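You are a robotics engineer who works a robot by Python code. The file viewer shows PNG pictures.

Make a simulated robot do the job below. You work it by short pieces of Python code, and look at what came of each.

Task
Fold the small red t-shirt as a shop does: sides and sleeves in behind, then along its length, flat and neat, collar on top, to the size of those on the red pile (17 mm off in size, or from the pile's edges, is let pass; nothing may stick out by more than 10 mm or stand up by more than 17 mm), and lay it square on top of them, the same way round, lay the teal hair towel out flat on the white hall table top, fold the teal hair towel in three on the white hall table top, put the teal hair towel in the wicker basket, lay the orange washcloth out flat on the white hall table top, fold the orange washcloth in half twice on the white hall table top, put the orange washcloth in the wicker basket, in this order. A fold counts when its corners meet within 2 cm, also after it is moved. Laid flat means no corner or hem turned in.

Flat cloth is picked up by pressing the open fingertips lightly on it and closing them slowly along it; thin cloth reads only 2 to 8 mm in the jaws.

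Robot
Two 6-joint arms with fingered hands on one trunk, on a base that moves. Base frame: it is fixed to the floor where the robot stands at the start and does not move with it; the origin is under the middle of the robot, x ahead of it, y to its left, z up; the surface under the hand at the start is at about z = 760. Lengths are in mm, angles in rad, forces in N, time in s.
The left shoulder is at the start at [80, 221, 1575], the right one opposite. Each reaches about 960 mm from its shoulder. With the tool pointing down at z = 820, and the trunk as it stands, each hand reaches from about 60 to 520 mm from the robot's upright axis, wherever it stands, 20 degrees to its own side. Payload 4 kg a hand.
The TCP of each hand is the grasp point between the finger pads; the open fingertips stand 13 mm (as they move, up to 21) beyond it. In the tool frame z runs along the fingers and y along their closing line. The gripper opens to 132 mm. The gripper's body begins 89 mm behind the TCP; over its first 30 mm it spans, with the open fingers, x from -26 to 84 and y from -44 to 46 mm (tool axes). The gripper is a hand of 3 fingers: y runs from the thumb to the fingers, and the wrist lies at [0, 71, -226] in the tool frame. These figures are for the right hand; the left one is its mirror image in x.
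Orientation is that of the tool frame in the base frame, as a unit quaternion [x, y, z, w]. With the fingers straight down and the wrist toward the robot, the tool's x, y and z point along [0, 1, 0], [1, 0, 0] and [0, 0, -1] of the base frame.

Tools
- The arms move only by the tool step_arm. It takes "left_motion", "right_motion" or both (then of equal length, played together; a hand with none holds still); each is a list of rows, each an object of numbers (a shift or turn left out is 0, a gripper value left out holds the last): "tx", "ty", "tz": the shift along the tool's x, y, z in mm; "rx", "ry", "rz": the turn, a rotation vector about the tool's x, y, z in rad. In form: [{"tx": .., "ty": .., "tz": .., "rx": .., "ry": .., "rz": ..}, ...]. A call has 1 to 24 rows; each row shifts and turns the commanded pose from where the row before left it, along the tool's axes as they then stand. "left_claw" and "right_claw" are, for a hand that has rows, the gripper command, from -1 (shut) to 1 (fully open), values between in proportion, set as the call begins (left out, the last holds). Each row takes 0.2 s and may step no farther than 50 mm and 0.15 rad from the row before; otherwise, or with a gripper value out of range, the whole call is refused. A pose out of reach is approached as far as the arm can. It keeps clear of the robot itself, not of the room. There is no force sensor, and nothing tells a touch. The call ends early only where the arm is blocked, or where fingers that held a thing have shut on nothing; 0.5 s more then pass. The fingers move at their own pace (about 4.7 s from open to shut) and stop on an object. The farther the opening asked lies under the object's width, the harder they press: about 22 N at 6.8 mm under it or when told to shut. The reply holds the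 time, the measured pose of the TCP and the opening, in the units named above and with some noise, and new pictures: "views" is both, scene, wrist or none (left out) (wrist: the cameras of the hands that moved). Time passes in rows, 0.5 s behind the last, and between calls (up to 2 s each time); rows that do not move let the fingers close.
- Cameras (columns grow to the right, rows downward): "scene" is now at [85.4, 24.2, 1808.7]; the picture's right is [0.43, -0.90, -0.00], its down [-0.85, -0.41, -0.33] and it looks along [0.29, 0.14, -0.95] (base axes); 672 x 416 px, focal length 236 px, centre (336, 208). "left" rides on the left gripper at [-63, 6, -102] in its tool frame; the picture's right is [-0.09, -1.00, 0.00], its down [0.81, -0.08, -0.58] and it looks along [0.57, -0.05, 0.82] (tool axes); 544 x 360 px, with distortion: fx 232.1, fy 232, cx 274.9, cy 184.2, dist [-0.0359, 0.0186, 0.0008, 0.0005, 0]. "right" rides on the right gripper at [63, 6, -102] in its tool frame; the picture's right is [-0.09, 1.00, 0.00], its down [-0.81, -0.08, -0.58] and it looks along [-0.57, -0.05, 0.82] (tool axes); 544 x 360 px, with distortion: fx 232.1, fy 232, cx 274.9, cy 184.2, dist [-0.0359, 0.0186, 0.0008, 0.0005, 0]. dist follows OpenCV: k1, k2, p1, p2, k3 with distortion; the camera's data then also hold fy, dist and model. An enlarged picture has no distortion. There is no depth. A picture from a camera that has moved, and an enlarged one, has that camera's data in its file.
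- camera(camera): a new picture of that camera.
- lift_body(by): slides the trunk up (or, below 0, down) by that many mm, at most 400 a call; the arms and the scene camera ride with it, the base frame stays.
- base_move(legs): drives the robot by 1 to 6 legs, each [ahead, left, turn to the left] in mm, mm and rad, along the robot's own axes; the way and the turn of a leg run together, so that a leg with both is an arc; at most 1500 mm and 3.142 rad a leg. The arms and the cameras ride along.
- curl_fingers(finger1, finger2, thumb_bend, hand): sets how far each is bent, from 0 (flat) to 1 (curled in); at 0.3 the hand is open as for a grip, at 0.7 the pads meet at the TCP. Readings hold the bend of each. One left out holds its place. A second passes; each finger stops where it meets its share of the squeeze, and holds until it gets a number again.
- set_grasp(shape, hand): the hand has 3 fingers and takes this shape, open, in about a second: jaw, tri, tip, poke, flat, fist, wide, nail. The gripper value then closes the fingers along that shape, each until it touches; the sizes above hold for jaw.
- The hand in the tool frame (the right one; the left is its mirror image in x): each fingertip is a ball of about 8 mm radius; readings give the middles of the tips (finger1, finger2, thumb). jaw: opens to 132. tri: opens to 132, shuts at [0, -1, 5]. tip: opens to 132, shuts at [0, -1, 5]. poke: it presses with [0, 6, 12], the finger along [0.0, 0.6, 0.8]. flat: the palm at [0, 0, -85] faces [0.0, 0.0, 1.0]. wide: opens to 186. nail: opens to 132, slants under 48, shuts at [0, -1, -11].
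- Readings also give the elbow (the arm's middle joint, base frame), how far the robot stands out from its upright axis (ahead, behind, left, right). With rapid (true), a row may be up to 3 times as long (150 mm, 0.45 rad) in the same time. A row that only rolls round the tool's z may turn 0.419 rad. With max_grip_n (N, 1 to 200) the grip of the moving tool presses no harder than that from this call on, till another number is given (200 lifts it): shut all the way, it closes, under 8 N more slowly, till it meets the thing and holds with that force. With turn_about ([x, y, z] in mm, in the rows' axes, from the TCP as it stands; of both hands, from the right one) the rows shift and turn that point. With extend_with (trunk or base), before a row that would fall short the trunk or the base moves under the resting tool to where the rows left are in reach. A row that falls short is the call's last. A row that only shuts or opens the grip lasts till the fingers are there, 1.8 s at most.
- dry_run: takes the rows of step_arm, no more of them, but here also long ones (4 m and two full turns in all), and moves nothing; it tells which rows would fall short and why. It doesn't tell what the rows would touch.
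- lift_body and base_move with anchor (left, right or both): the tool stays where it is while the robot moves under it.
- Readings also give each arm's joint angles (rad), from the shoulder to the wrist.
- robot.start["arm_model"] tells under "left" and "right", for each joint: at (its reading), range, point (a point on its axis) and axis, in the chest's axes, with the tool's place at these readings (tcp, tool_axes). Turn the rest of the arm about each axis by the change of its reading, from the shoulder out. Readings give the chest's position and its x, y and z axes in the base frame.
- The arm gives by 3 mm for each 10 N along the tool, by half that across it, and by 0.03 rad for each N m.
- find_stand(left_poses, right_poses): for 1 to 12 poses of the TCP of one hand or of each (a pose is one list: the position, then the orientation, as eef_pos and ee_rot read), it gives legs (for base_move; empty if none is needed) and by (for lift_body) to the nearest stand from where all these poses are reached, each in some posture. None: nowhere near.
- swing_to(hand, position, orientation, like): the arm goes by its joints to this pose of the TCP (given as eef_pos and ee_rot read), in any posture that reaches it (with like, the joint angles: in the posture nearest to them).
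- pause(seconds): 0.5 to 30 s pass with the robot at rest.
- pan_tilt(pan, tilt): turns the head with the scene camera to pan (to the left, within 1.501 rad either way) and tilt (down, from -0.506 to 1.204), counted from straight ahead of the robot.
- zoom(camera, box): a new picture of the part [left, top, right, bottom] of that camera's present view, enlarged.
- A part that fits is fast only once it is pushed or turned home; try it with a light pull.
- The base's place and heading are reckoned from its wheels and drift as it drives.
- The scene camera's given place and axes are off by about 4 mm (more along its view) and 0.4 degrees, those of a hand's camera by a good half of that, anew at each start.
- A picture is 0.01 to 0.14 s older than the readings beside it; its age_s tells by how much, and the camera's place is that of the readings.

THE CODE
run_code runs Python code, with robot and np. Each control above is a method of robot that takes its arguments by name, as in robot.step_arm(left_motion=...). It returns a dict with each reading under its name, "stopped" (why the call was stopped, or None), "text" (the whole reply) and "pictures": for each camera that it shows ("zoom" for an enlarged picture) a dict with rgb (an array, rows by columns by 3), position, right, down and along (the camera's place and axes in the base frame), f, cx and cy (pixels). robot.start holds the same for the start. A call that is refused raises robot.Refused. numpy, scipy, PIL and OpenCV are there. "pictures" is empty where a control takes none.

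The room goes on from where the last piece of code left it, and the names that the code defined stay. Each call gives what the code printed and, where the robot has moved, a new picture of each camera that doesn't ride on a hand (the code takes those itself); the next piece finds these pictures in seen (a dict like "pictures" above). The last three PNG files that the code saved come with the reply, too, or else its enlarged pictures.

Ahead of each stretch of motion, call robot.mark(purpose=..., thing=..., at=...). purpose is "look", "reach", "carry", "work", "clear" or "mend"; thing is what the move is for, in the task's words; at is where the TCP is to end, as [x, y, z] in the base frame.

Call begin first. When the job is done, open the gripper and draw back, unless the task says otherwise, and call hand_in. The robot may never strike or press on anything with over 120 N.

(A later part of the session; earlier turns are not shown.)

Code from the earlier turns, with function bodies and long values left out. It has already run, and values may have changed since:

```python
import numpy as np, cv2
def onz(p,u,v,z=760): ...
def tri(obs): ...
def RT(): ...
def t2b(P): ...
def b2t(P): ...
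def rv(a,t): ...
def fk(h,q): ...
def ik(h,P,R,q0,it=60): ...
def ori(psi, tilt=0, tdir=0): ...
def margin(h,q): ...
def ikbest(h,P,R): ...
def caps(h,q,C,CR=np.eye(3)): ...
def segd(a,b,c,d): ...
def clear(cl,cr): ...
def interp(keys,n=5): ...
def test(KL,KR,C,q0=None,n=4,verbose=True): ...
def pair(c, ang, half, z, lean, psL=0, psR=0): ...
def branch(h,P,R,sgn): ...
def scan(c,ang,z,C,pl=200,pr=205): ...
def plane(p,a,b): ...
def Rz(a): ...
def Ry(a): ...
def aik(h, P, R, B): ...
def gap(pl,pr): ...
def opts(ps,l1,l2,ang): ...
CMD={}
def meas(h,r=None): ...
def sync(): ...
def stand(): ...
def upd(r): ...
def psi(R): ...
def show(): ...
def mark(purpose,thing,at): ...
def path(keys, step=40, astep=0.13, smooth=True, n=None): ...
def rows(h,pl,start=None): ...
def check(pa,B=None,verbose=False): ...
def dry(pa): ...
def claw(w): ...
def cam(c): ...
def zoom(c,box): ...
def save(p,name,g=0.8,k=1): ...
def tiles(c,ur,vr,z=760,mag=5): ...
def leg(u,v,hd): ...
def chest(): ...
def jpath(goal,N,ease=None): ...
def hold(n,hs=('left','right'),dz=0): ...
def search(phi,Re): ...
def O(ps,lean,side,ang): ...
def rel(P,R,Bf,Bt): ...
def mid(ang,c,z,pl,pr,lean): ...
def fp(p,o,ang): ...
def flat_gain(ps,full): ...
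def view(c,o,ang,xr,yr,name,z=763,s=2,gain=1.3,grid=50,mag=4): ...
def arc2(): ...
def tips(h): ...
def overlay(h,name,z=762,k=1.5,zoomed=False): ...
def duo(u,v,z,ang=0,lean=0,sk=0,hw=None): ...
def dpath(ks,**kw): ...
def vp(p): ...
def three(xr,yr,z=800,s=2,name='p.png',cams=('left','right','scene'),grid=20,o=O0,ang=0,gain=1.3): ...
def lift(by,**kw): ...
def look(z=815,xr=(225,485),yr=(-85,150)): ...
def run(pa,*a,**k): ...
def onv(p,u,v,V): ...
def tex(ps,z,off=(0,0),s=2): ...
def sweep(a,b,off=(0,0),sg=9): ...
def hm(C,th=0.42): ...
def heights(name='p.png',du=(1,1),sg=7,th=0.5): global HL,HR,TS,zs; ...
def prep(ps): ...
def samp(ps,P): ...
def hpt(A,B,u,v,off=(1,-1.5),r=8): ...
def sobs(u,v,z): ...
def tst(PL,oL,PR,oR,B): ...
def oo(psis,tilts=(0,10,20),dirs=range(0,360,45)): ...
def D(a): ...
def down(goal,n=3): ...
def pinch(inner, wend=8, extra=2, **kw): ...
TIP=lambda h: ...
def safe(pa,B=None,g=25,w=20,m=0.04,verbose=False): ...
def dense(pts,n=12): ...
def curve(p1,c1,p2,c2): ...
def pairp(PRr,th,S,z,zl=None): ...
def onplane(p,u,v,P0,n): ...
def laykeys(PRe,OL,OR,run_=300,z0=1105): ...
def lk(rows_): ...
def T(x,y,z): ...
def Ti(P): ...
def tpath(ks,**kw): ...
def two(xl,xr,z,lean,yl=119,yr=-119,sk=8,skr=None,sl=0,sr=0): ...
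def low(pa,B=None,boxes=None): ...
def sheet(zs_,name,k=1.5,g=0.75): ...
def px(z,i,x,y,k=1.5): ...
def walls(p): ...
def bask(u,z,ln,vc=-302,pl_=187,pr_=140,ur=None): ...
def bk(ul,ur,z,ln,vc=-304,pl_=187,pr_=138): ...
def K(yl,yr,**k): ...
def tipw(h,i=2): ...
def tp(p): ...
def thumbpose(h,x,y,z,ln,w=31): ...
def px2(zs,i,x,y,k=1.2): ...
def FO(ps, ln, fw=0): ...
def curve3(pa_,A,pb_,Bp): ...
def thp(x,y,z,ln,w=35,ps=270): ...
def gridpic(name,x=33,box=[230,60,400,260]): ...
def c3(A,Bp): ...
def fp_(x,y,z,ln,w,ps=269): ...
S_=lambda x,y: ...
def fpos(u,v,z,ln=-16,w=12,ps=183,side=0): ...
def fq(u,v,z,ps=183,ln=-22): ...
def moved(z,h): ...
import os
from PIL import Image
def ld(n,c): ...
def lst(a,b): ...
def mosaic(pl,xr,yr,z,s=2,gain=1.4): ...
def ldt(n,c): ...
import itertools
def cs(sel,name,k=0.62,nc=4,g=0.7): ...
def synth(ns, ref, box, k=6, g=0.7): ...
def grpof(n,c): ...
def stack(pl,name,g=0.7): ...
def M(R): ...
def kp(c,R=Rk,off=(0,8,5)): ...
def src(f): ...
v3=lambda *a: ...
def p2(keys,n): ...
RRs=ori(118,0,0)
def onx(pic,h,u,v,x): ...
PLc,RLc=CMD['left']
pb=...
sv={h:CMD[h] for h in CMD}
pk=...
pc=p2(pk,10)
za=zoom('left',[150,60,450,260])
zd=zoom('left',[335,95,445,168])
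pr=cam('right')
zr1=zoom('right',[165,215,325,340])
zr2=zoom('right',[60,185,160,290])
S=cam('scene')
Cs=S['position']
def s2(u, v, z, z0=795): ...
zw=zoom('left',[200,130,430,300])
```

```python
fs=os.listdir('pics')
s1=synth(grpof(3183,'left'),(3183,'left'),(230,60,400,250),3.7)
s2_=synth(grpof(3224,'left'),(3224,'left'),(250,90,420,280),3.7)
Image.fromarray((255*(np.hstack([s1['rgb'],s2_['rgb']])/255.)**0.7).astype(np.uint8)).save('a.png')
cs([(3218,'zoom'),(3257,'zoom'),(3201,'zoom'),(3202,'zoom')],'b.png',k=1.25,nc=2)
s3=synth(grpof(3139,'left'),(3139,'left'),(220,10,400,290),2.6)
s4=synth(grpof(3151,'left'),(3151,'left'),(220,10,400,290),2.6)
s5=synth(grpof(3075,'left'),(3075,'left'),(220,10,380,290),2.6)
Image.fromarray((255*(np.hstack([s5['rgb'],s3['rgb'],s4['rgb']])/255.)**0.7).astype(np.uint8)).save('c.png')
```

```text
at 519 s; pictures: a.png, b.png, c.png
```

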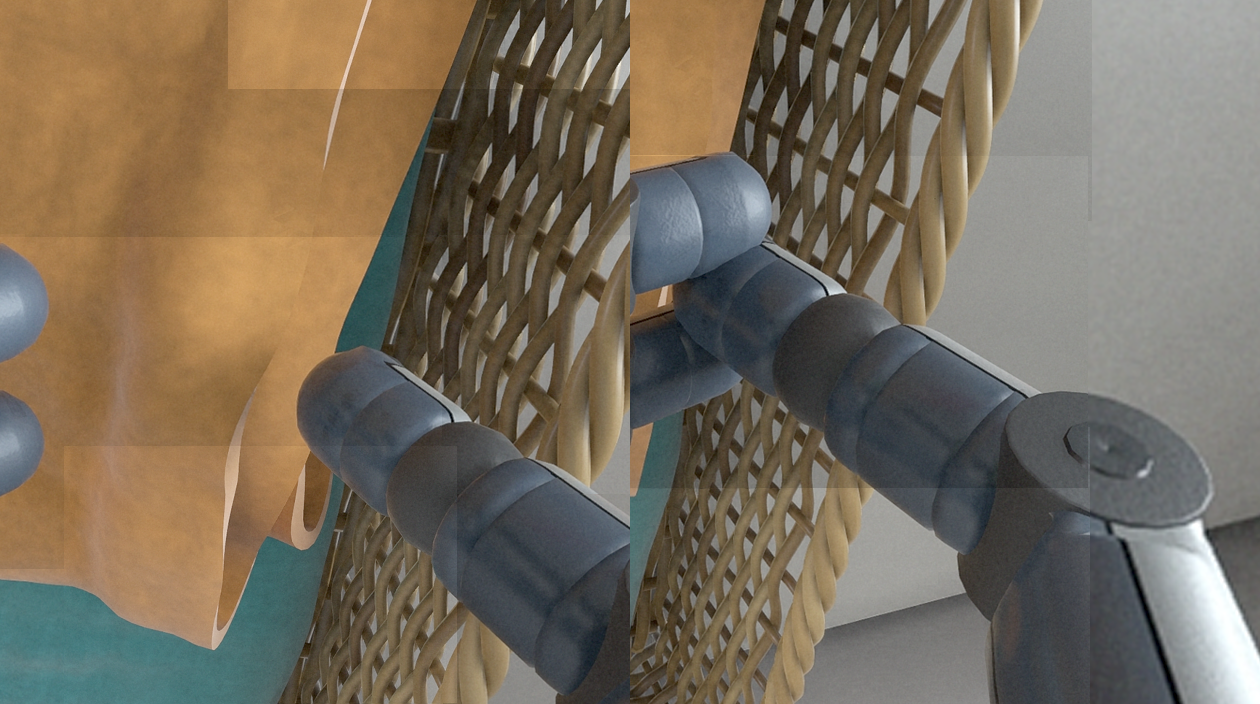

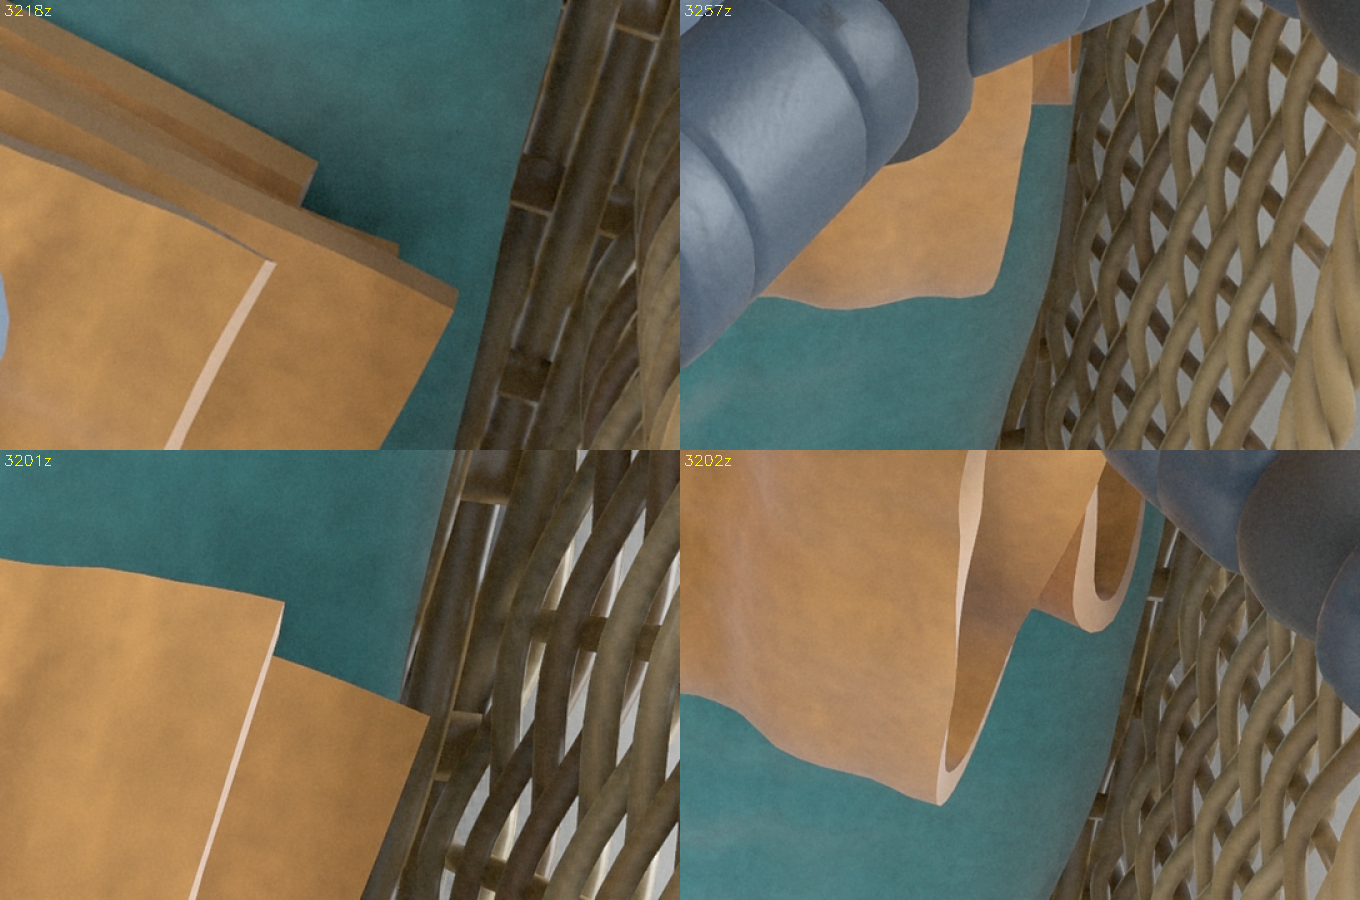

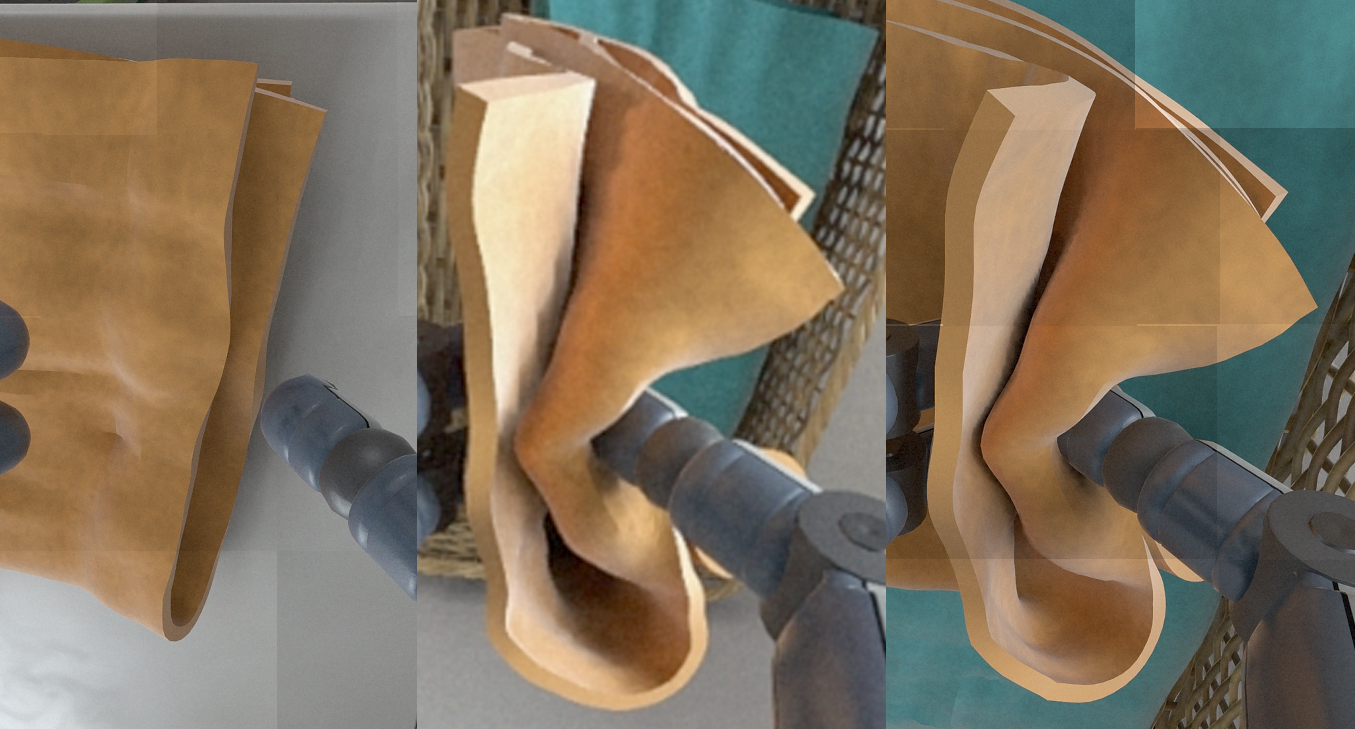

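```python
zx=zoom('left',[335,135,405,185]); save(zx,'a.png',0.7,2)
zy=zoom('left',[290,225,380,300]); save(zy,'b.png',0.7,2)
zs_=zoom('right',[175,290,275,345]); save(zs_,'c.png',0.7,2)
def onv(pic,u,v,vv):
    d=pic['along']+(u-pic['cx'])/pic['f']*pic['right']+(v-pic['cy'])/pic['f']*pic['down']
    return np.round(pic['position']+d*(vv-pic['position'][1])/d[1],1)
for nm,(x,y),vv in [('NL',(760,122),-198.5),('FL',(815,158),-203),('FR',(865,184),-200),('NR',(790,187),-200)]:
    print(nm,onv(zw,x/2,y/2,vv),[np.round(onz(zw,x/2,y/2,z),1) for z in (792,800,808)])
print('up tube',[np.round(onz(zw,596/2,667/2,z),1) for z in (806,812,818)],[np.round(s2(466,-354,z)) for z in (806,812,818)])
print('low tube',[np.round(onz(zw,650/2,574/2,z),1) for z in (794,800,806)],[np.round(s2(475,-331,z,790)) for z in (794,800,806)])
```

```text
NL [ 464.8 -198.5  783.2] [array([ 460.4, -194.1,  792. ]), array([ 456.5, -190. ,  800. ]), array([ 452.5, -186. ,  808. ])]
FL [ 475.8 -203.   787.9] [array([ 473.4, -200.7,  792. ]), array([ 468.8, -196.3,  800. ]), array([ 464.2, -192. ,  808. ])]
FR [ 478.9 -200.   801.6] [array([ 485.2, -205.6,  792. ]), array([ 480. , -200.9,  800. ]), array([ 474.8, -196.3,  808. ])]
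NR [ 463.6 -200.   804.9] [array([ 470.8, -207.6,  792. ]), array([ 466.4, -202.9,  800. ]), array([ 461.9, -198.1,  808. ])]
up tube [array([ 462.5, -354. ,  806. ]), array([ 459.2, -344. ,  812. ]), array([ 455.8, -334.1,  818. ])] [array([ 461., -349.]), array([ 458., -346.]), array([ 456., -344.])]
low tube [array([ 473.7, -328.7,  794. ]), array([ 470.1, -320.5,  800. ]), array([ 466.6, -312.3,  806. ])] [array([ 473., -329.]), array([ 470., -327.]), array([ 468., -324.])]
at 519 s; pictures: a.png, b.png, c.png
```

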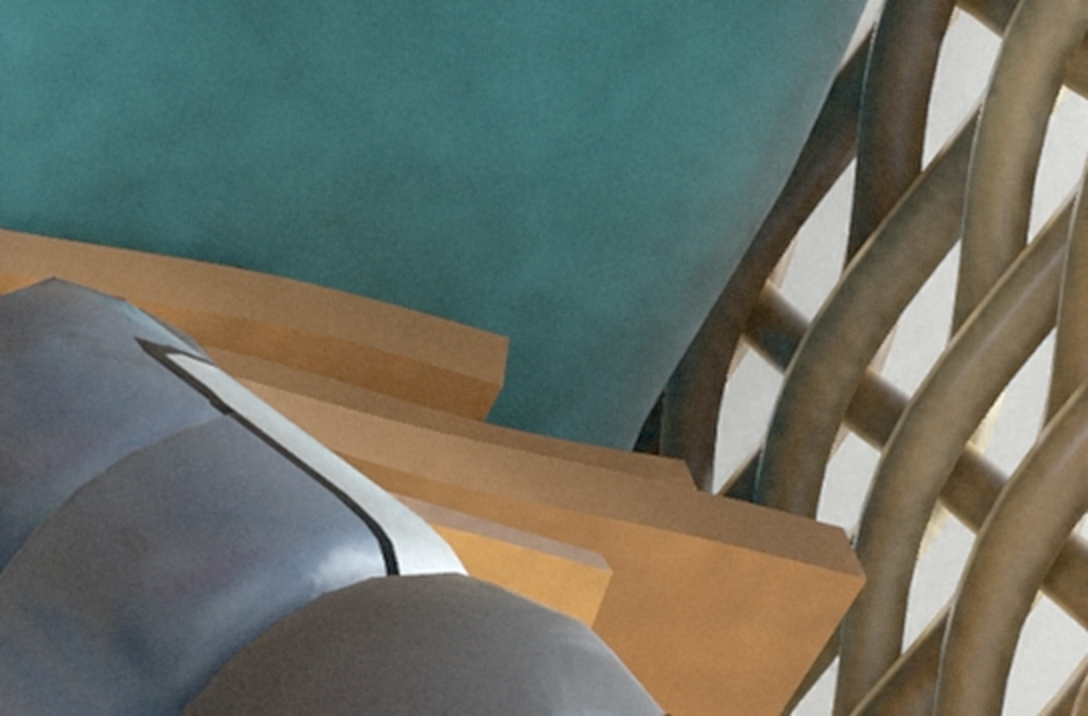

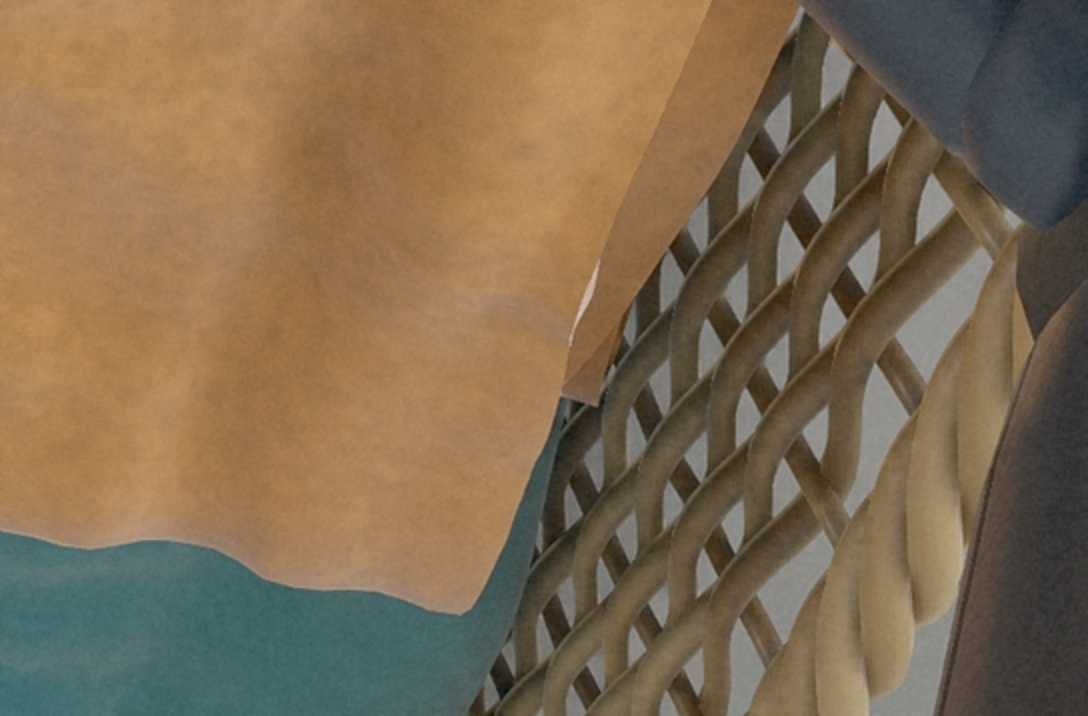

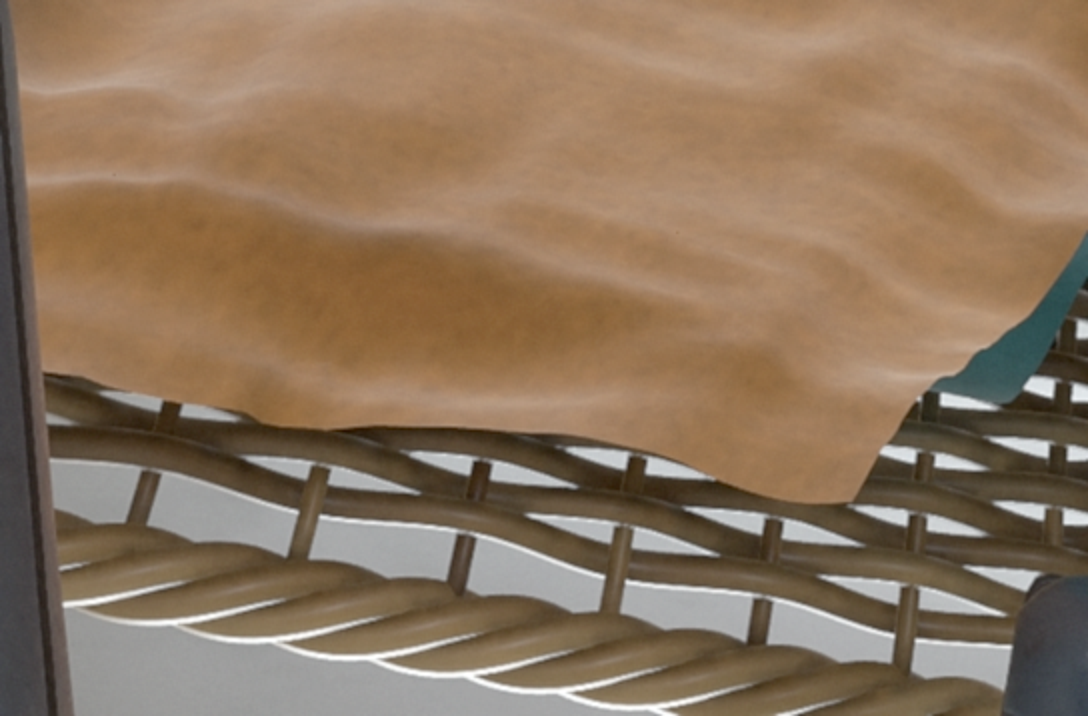

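```python
mark('clear','teal hair towel',v3(495,-88,915))
pa=path({'left':[(v3(405,-165,888),ori(183)),(v3(495,-88,915),ori(195))]},n=6)
_=safe(pa); low(pa); run(pa,L=110); show()
pl_=cam('left'); save(pl_,'a.png',0.7,2)
zq=zoom('left',[130,130,290,290]); save(zq,'b.png',0.7,2)
view('scene',np.array([0,0.]),0,(290,500),(-400,-140),'top1.png',z=800,s=4.5,grid=20,mag=6)
```

```text
rows 6 margin L 0.43@4 R 0.18@0 gap 137@0 wall 164@0 jump 0.08 0.00
clear of table, pile, basket [163, 136, 71]
left [497.  -86.1 915.3] err [2.  1.9 0.3] psi 195 rot err 0.005 w 110.9 tips [[-12.6, 62.7, 5.9], [12.3, 62.3, 6.0], [-0.1, -63.4, 4.0]] [0.37, 0.37, 0.37]
right [ 135.3 -303.4  881.4] err [0.3 1.6 1.4] psi 120 rot err 0.000 w 29.1 tips [[12.3, 23.3, 5.3], [-11.2, 23.5, 4.6], [0.5, -23.7, 4.1]] [0.61, 0.61, 0.62]
stand [   3.3   44.1  -19.4 1425.4] t 521.1
at 521 s; pictures: scene, a.png, b.png, top1.png
```

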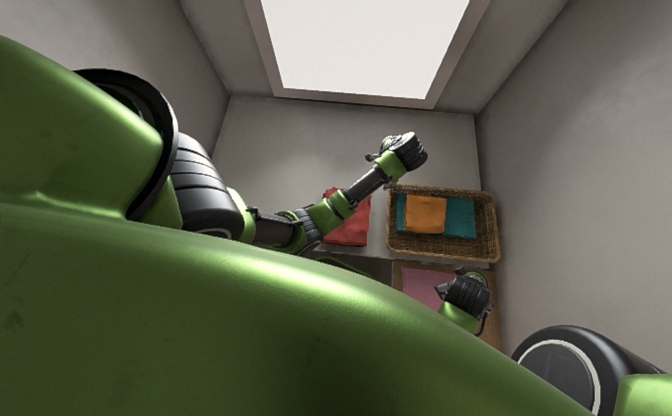

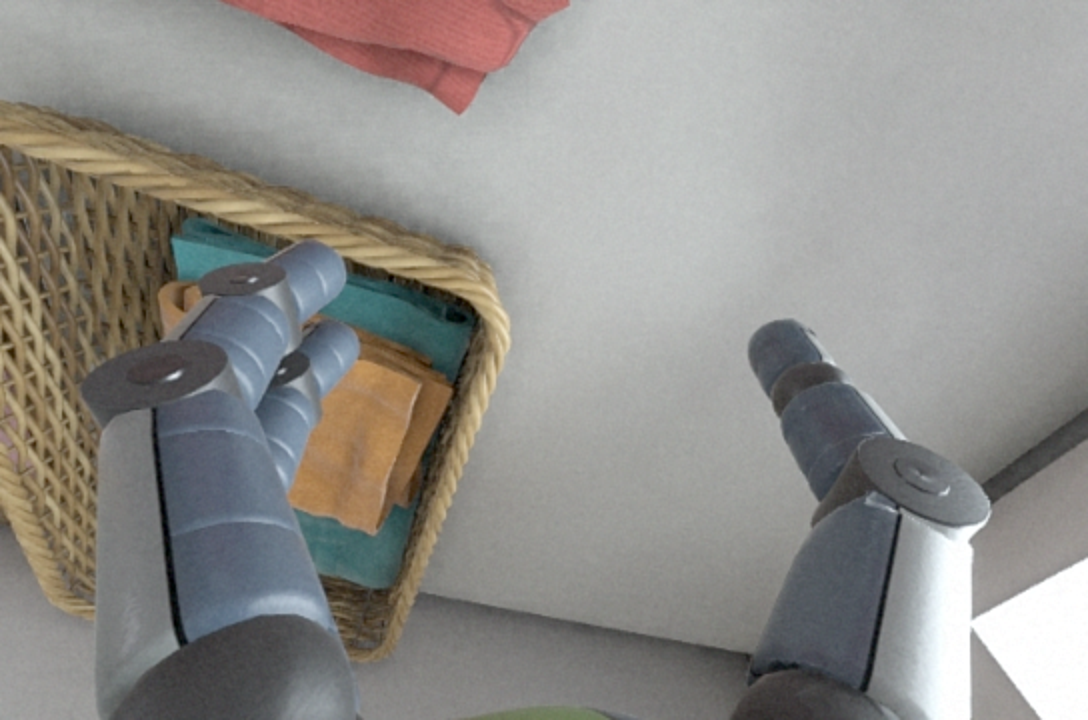

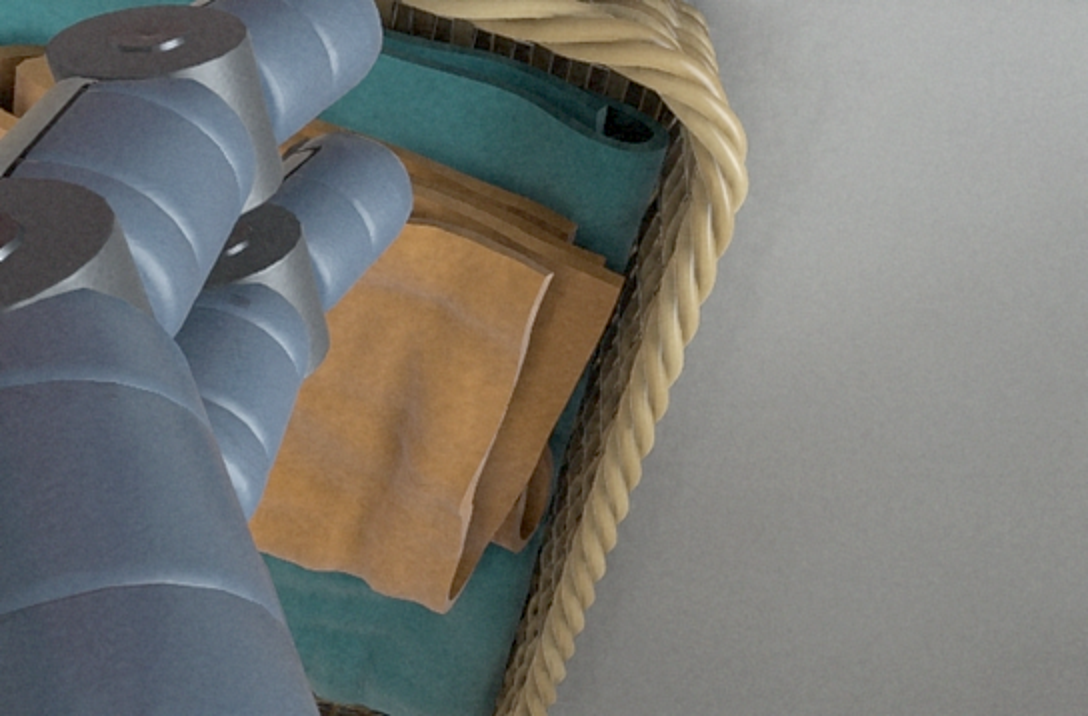

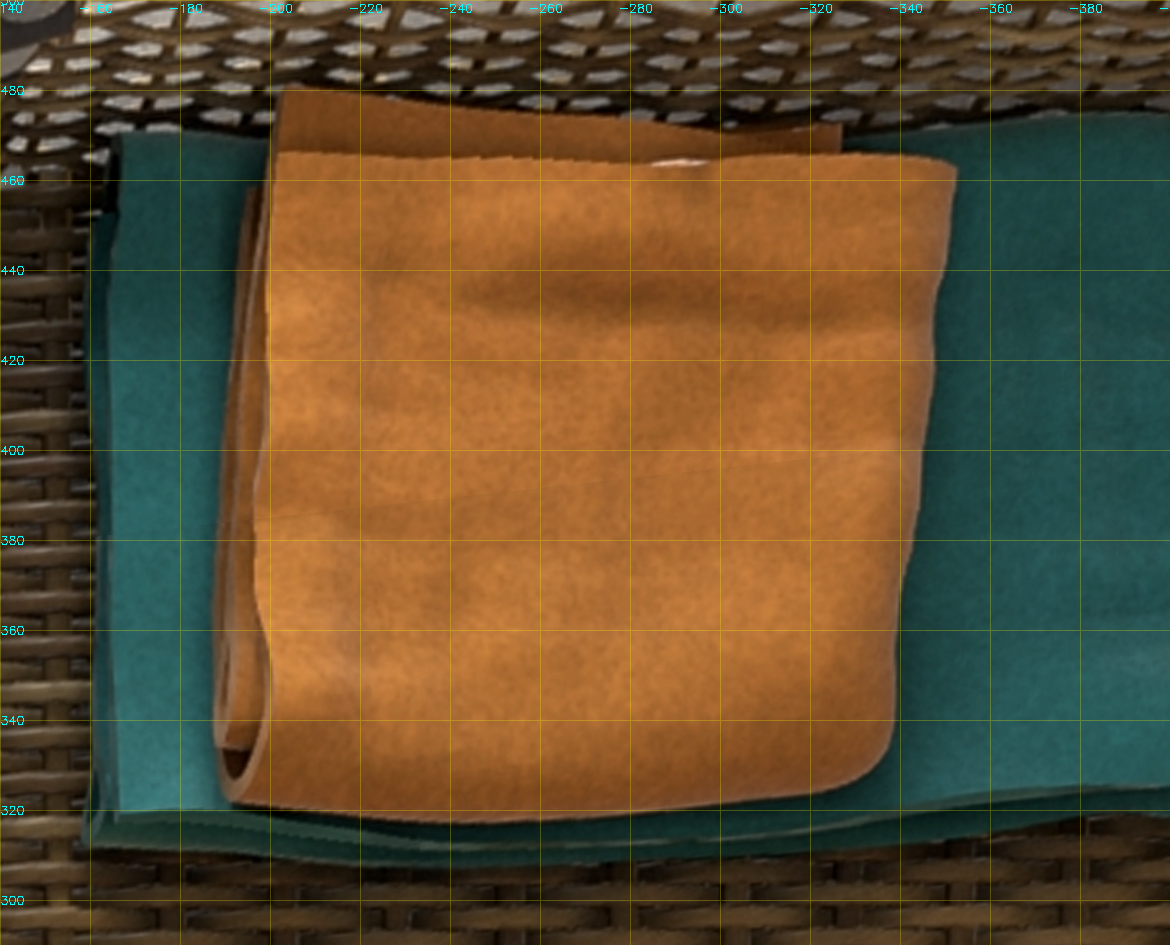

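```python
zq1=zoom('left',[190,165,240,205]); save(zq1,'a.png',0.7,2)
zq2=zoom('left',[165,220,225,275]); save(zq2,'b.png',0.7,2)
zq3=zoom('left',[205,140,250,172]); save(zq3,'c.png',0.6,2)
```

```text
at 521 s; pictures: a.png, b.png, c.png
```

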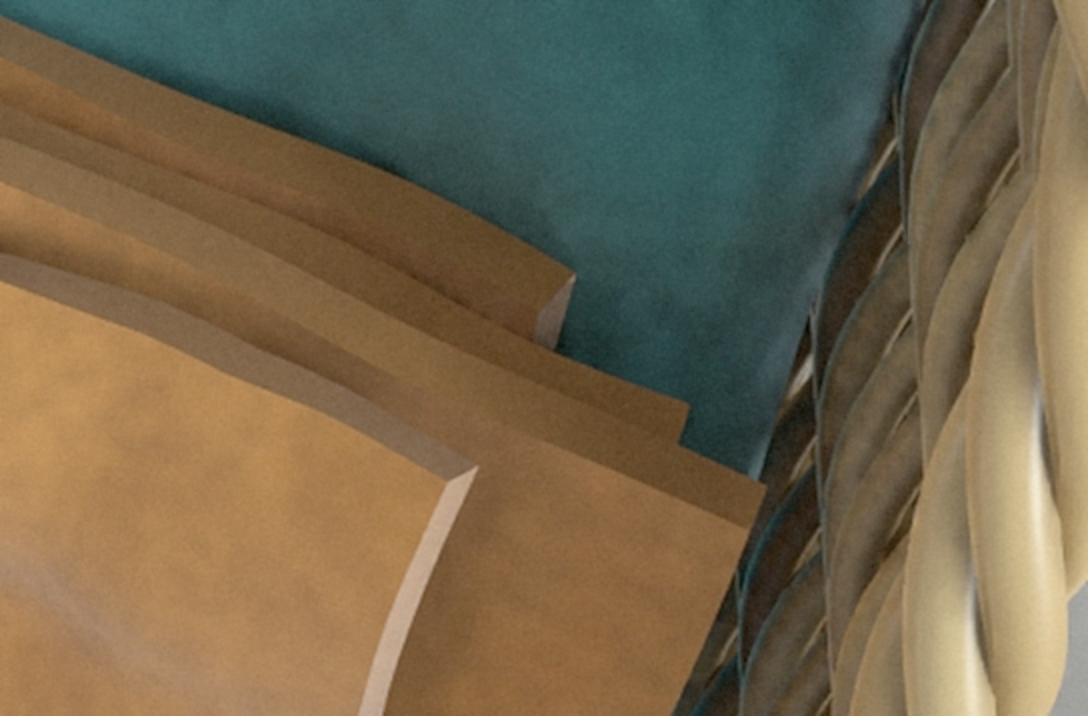

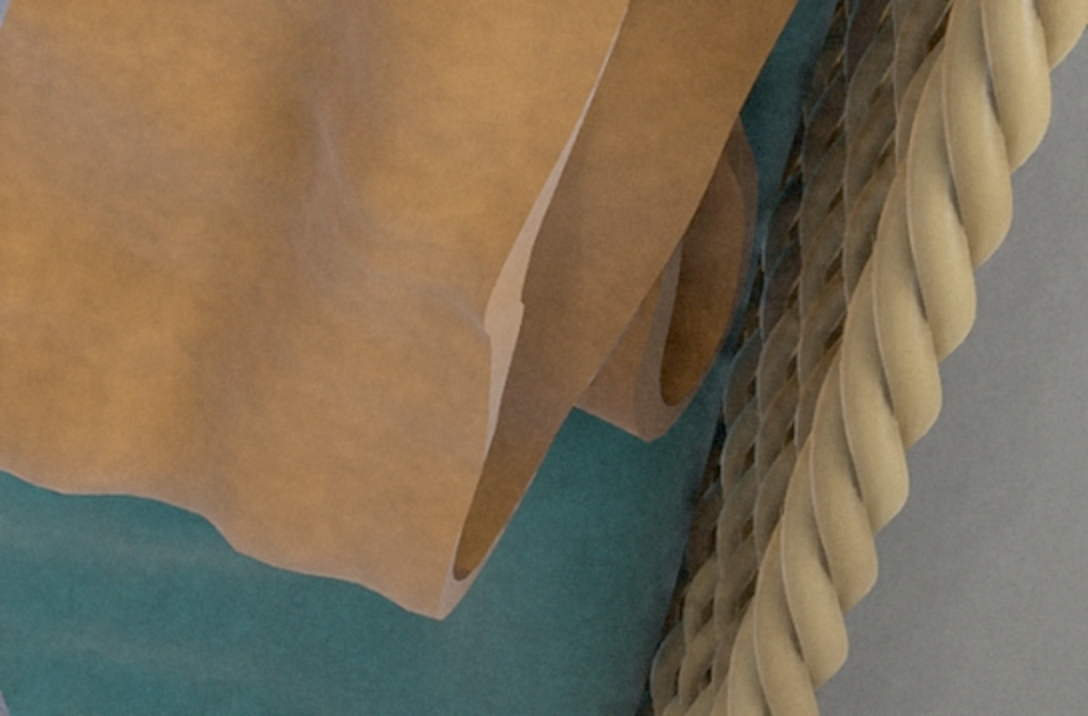

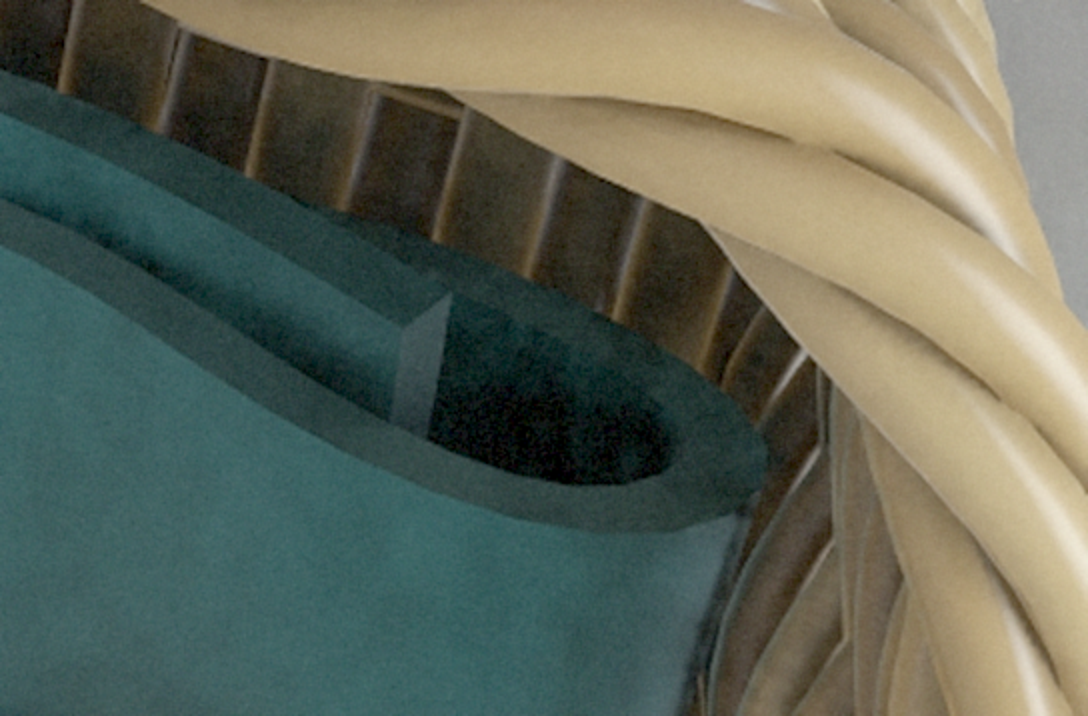

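```python
def t2(a,b,*more):
    o=[(x[0],x[1]/2,x[2]/2) for x in (a,b)+more]; P_,e=tri(o); return np.round(P_,1),np.round(e,1)
C={}
for nm,a_,b_ in [('NL',(zx,505,358),(zq1,558,290)),('FL',(zx,695,482),(zq1,685,425)),('FR',(zx,853,550),(zq1,759,508)),('NR',(zx,605,562),(zq1,463,475)),
   ('upT',(zy,466,612),(zq2,445,612)),('loT',(zy,597,405),(zq2,652,437)),('tIn',(zd,392,203),(zq3,425,312)),('tAp',(zd,572,285),(zq3,716,455))]:
    C[nm],e=t2(a_,b_); print(nm,C[nm],e)
for a_,b_ in list(itertools.combinations(['NL','FL','FR','NR'],2))+[('upT','loT'),('tIn','tAp')]:
    d=C[a_]-C[b_]; print(a_,b_,round(np.hypot(*d[:2]),1),round(np.linalg.norm(d),1))
```

```text
NL [ 461.8 -195.8  790.3] [0.1 0.1]
FL [ 472.2 -199.9  795.3] [0.1 0.1]
FR [ 478.3 -199.7  801.9] [0. 0.]
NR [ 460.3 -196.3  810.9] [0. 0.]
upT [ 455.5 -336.   817. ] [0.3 0.3]
loT [ 471.2 -323.4  798.6] [0.2 0.2]
tIn [ 460.3 -163.3  780.4] [0.1 0.1]
tAp [ 476.7 -168.   779.1] [0.8 0.8]
NL FL 11.2 12.2
NL FR 17.0 20.5
NL NR 1.6 20.7
FL FR 6.1 9.0
FL NR 12.4 19.9
FR NR 18.3 20.4
upT loT 20.1 27.3
tIn tAp 17.1 17.1
at 521 s; pictures: none, as the robot has not moved
```

```python
RG=ori(98,6,-82)
pa=path({'right':[(v3(260,-330,903),ori(112)),(v3(395,-334,890),ori(100,4,-82)),(v3(428,-334,845),RG)]},n=9)
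_=safe(pa); low(pa)
_=check({'right':[(v3(428,-334,815),RG),(v3(427,-322,815),RG),(v3(442,-314,822),RG),(v3(442,-324,860),RG)]})
mark('mend','orange washcloth',v3(428,-334,845))
run(pa,R=25); show()
zb=zoom('right',[130,60,450,300]); save(zb,'a.png',0.7,2)
zq=zoom('left',[130,170,260,300]); save(zq,'b.png',0.7,2)
```

```text
rows 9 margin L 0.44@0 R 0.20@0 gap 81@7 wall 128@8 jump 0.00 0.16
clear of table, pile, basket [130, 248, 38]
rows 4 margin L 0.44@0 R 0.46@3 gap 78@3 wall 128@0 jump 0.00 0.10
left [496.4 -85.8 914.8] err [ 1.4  2.2 -0.2] psi 195 rot err 0.004 w 110.9 tips [[-12.6, 62.7, 5.9], [12.3, 62.3, 6.0], [-0.1, -63.4, 4.0]] [0.37, 0.37, 0.37]
right [ 428.1 -332.3  846. ] err [0.1 1.7 1. ] psi 98 rot err 0.002 w 24.4 tips [[11.4, 20.0, 4.7], [-12.0, 20.7, 5.5], [-0.2, -20.9, 4.0]] [0.62, 0.62, 0.63]
stand [   3.3   44.1  -19.4 1425.4] t 523.6
at 524 s; pictures: scene, a.png, b.png
```

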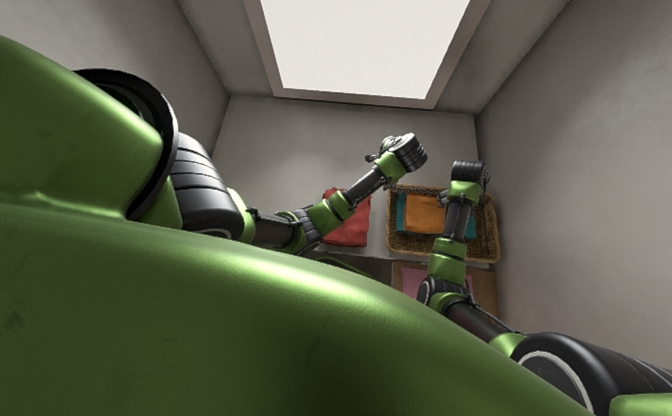

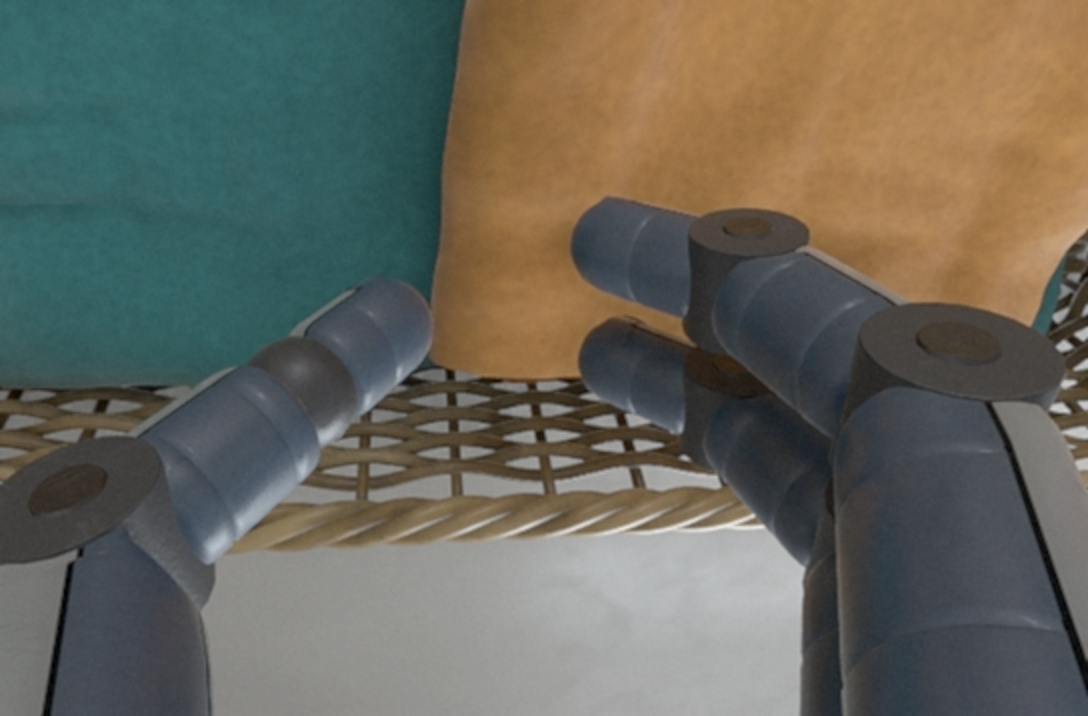

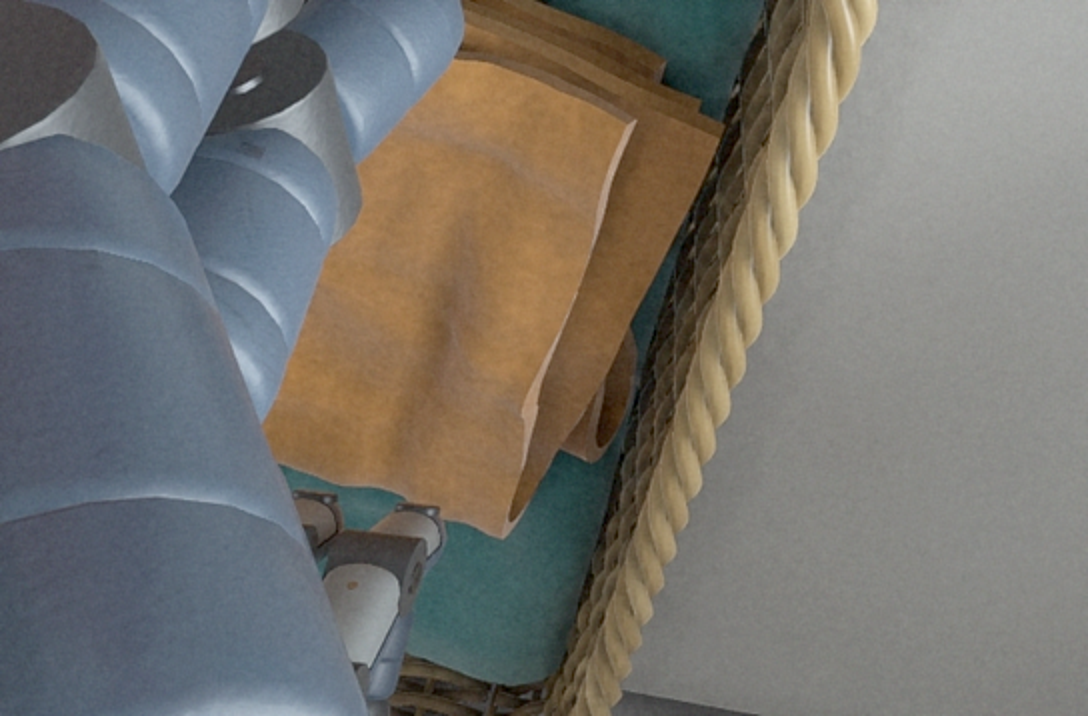

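```python
print(zb['position'],[np.round(tipw('right',i),1) for i in range(3)])
for z in (800,806,812):
    print(z,[np.round(onz(zb,x/2,y/2,z)[:2],1) for x,y in [(466,0),(450,110),(441,190),(437,265),(431,355)]])
    print('  scene',[np.round(s2(u,v,z,800),1) for u,v in [(380,-341),(400,-344.5),(420,-347.5),(440,-348.5),(462,-352.3)]])
for z in (806,812,818): print('left sil',z,[np.round(onz(zq2,x/2,y/2,z)[:2],1) for x,y in [(0,470),(70,493),(170,500),(240,552),(350,580),(440,617)]])
```

```text
[ 366.1 -345.7  947.2] [array([ 414. , -313.7,  843.4]), array([ 437.1, -309.7,  842.7]), array([ 431.2, -352.4,  839.9])]
800 [array([ 380.9, -336.1]), array([ 401.2, -339.1]), array([ 418.1, -341. ]), array([ 436.3, -342. ]), array([ 461.5, -343.8])]
  scene [array([ 380., -341.]), array([ 400. , -344.5]), array([ 420. , -347.5]), array([ 440. , -348.5]), array([ 462. , -352.3])]
806 [array([ 380.3, -336.5]), array([ 399.7, -339.4]), array([ 416. , -341.2]), array([ 433.4, -342.2]), array([ 457.6, -343.8])]
  scene [array([ 377.9, -338.4]), array([ 397.8, -341.8]), array([ 417.6, -344.8]), array([ 437.5, -345.8]), array([ 459.4, -349.6])]
812 [array([ 379.7, -336.9]), array([ 398.3, -339.6]), array([ 413.9, -341.4]), array([ 430.6, -342.3]), array([ 453.7, -343.9])]
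  scene [array([ 375.9, -335.7]), array([ 395.6, -339.2]), array([ 415.3, -342.1]), array([ 435. , -343.1]), array([ 456.7, -346.9])]
left sil 806 [array([ 404.6, -343.7]), array([ 412.1, -345.1]), array([ 422.7, -342.5]), array([ 431. , -349.4]), array([ 443.4, -350.3]), array([ 454. , -353.7])]
left sil 812 [array([ 406.6, -334.7]), array([ 413.9, -336.1]), array([ 424.2, -333.6]), array([ 432.3, -340.2]), array([ 444.3, -341.1]), array([ 454.6, -344.4])]
left sil 818 [array([ 408.6, -325.7]), array([ 415.7, -327. ]), array([ 425.7, -324.6]), array([ 433.5, -331. ]), array([ 445.2, -331.9]), array([ 455.2, -335.1])]
at 524 s; pictures: none, as the robot has not moved
```

```python
mark('mend','orange washcloth',v3(428,-324,813))
down({'right':(v3(428,-334.5,813),RG)},n=3)
pinch({'right':+1},wend=5); show()
zb=zoom('right',[170,90,400,260]); save(zb,'a.png',0.7,2)
zq=zoom('left',[130,170,260,300]); save(zq,'b.png',0.7,2)
```

```text
left [496.6 -85.9 914.7] err [ 1.6  2.1 -0.3] psi 195 rot err 0.004 w 110.9 tips [[-12.6, 62.7, 5.9], [12.3, 62.3, 6.0], [-0.1, -63.4, 4.0]] [0.37, 0.37, 0.37]
right [ 427.3 -322.9  813.8] err [0.7 2.1 0.8] psi 98 rot err 0.004 w 0.0 tips [[12.1, 7.8, 6.6], [-11.3, 6.7, 5.7], [0.0, -7.2, 4.9]] [0.7, 0.7, 0.7]
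stand [   3.3   44.1  -19.4 1425.4] t 526.5
at 526 s; pictures: scene, a.png, b.png
```

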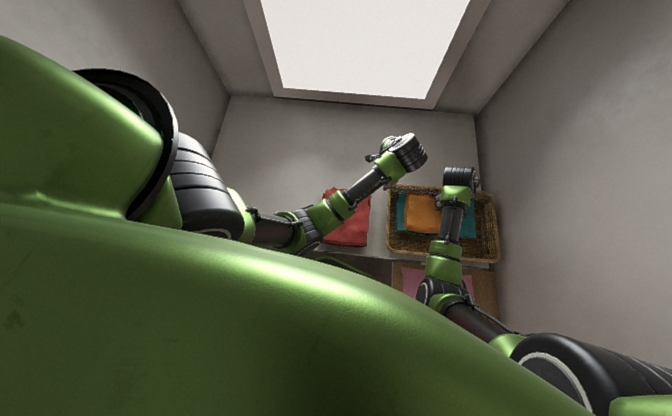

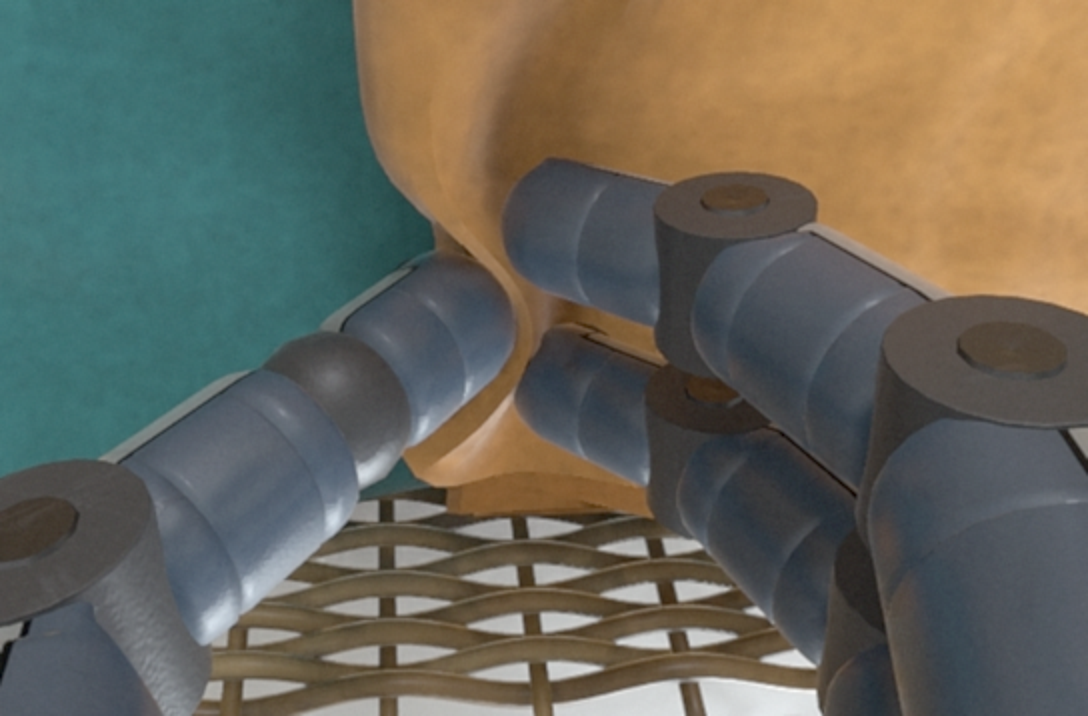

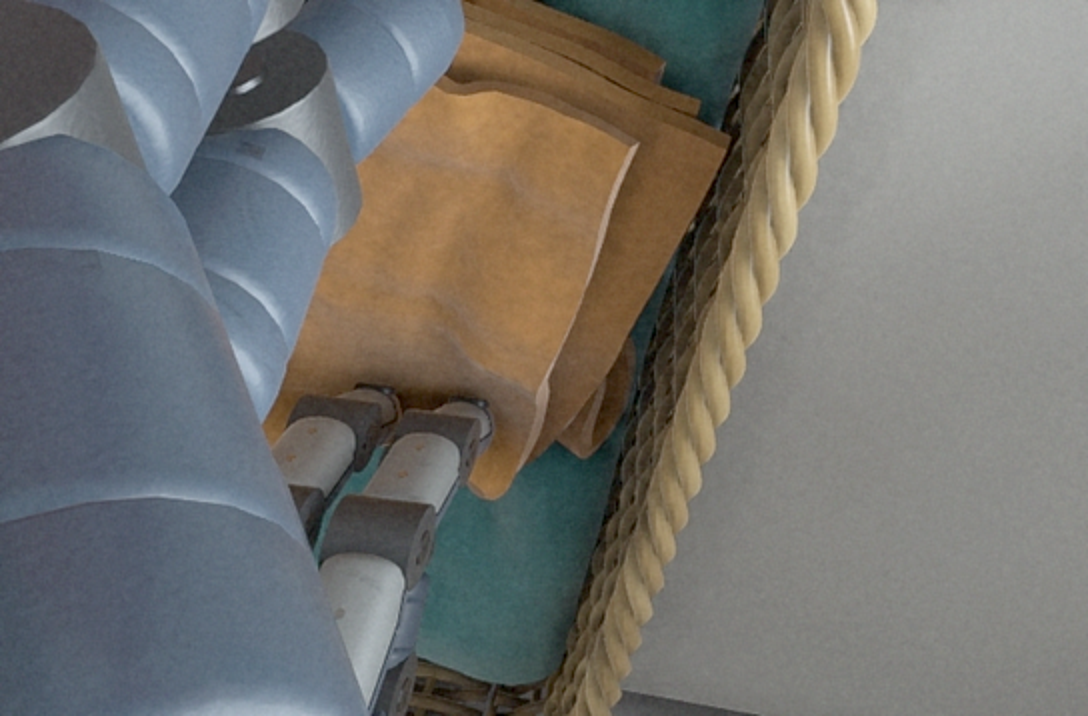

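```python
P0g=CMD['right'][0].copy()
mark('mend','orange washcloth',P0g+[11,7,8])
pa={'right':[(P0g+d,RG) for d in ([1,0,5],[4,2,8],[8,5,8],[11,7,8])]}
run(pa); show()
zb=zoom('right',[170,90,400,260]); save(zb,'a.png',0.7,2)
zq=zoom('left',[130,170,260,300]); save(zq,'b.png',0.7,2)
view('scene',np.array([0,0.]),0,(290,500),(-400,-140),'top1.png',z=800,s=4.5,grid=20,mag=6)
```

```text
left [496.7 -85.9 914.7] err [ 1.7  2.1 -0.3] psi 195 rot err 0.004 w 110.9 tips [[-12.6, 62.7, 5.9], [12.3, 62.3, 6.0], [-0.1, -63.4, 4.0]] [0.37, 0.37, 0.37]
right [ 438.  -316.4  821.7] err [0.3 1.6 0.7] psi 98 rot err 0.004 w 0.0 tips [[12.1, 7.8, 6.6], [-11.3, 6.7, 5.7], [0.0, -7.2, 4.9]] [0.7, 0.7, 0.7]
stand [   3.3   44.1  -19.4 1425.4] t 527.8
at 528 s; pictures: scene, a.png, b.png, top1.png
```

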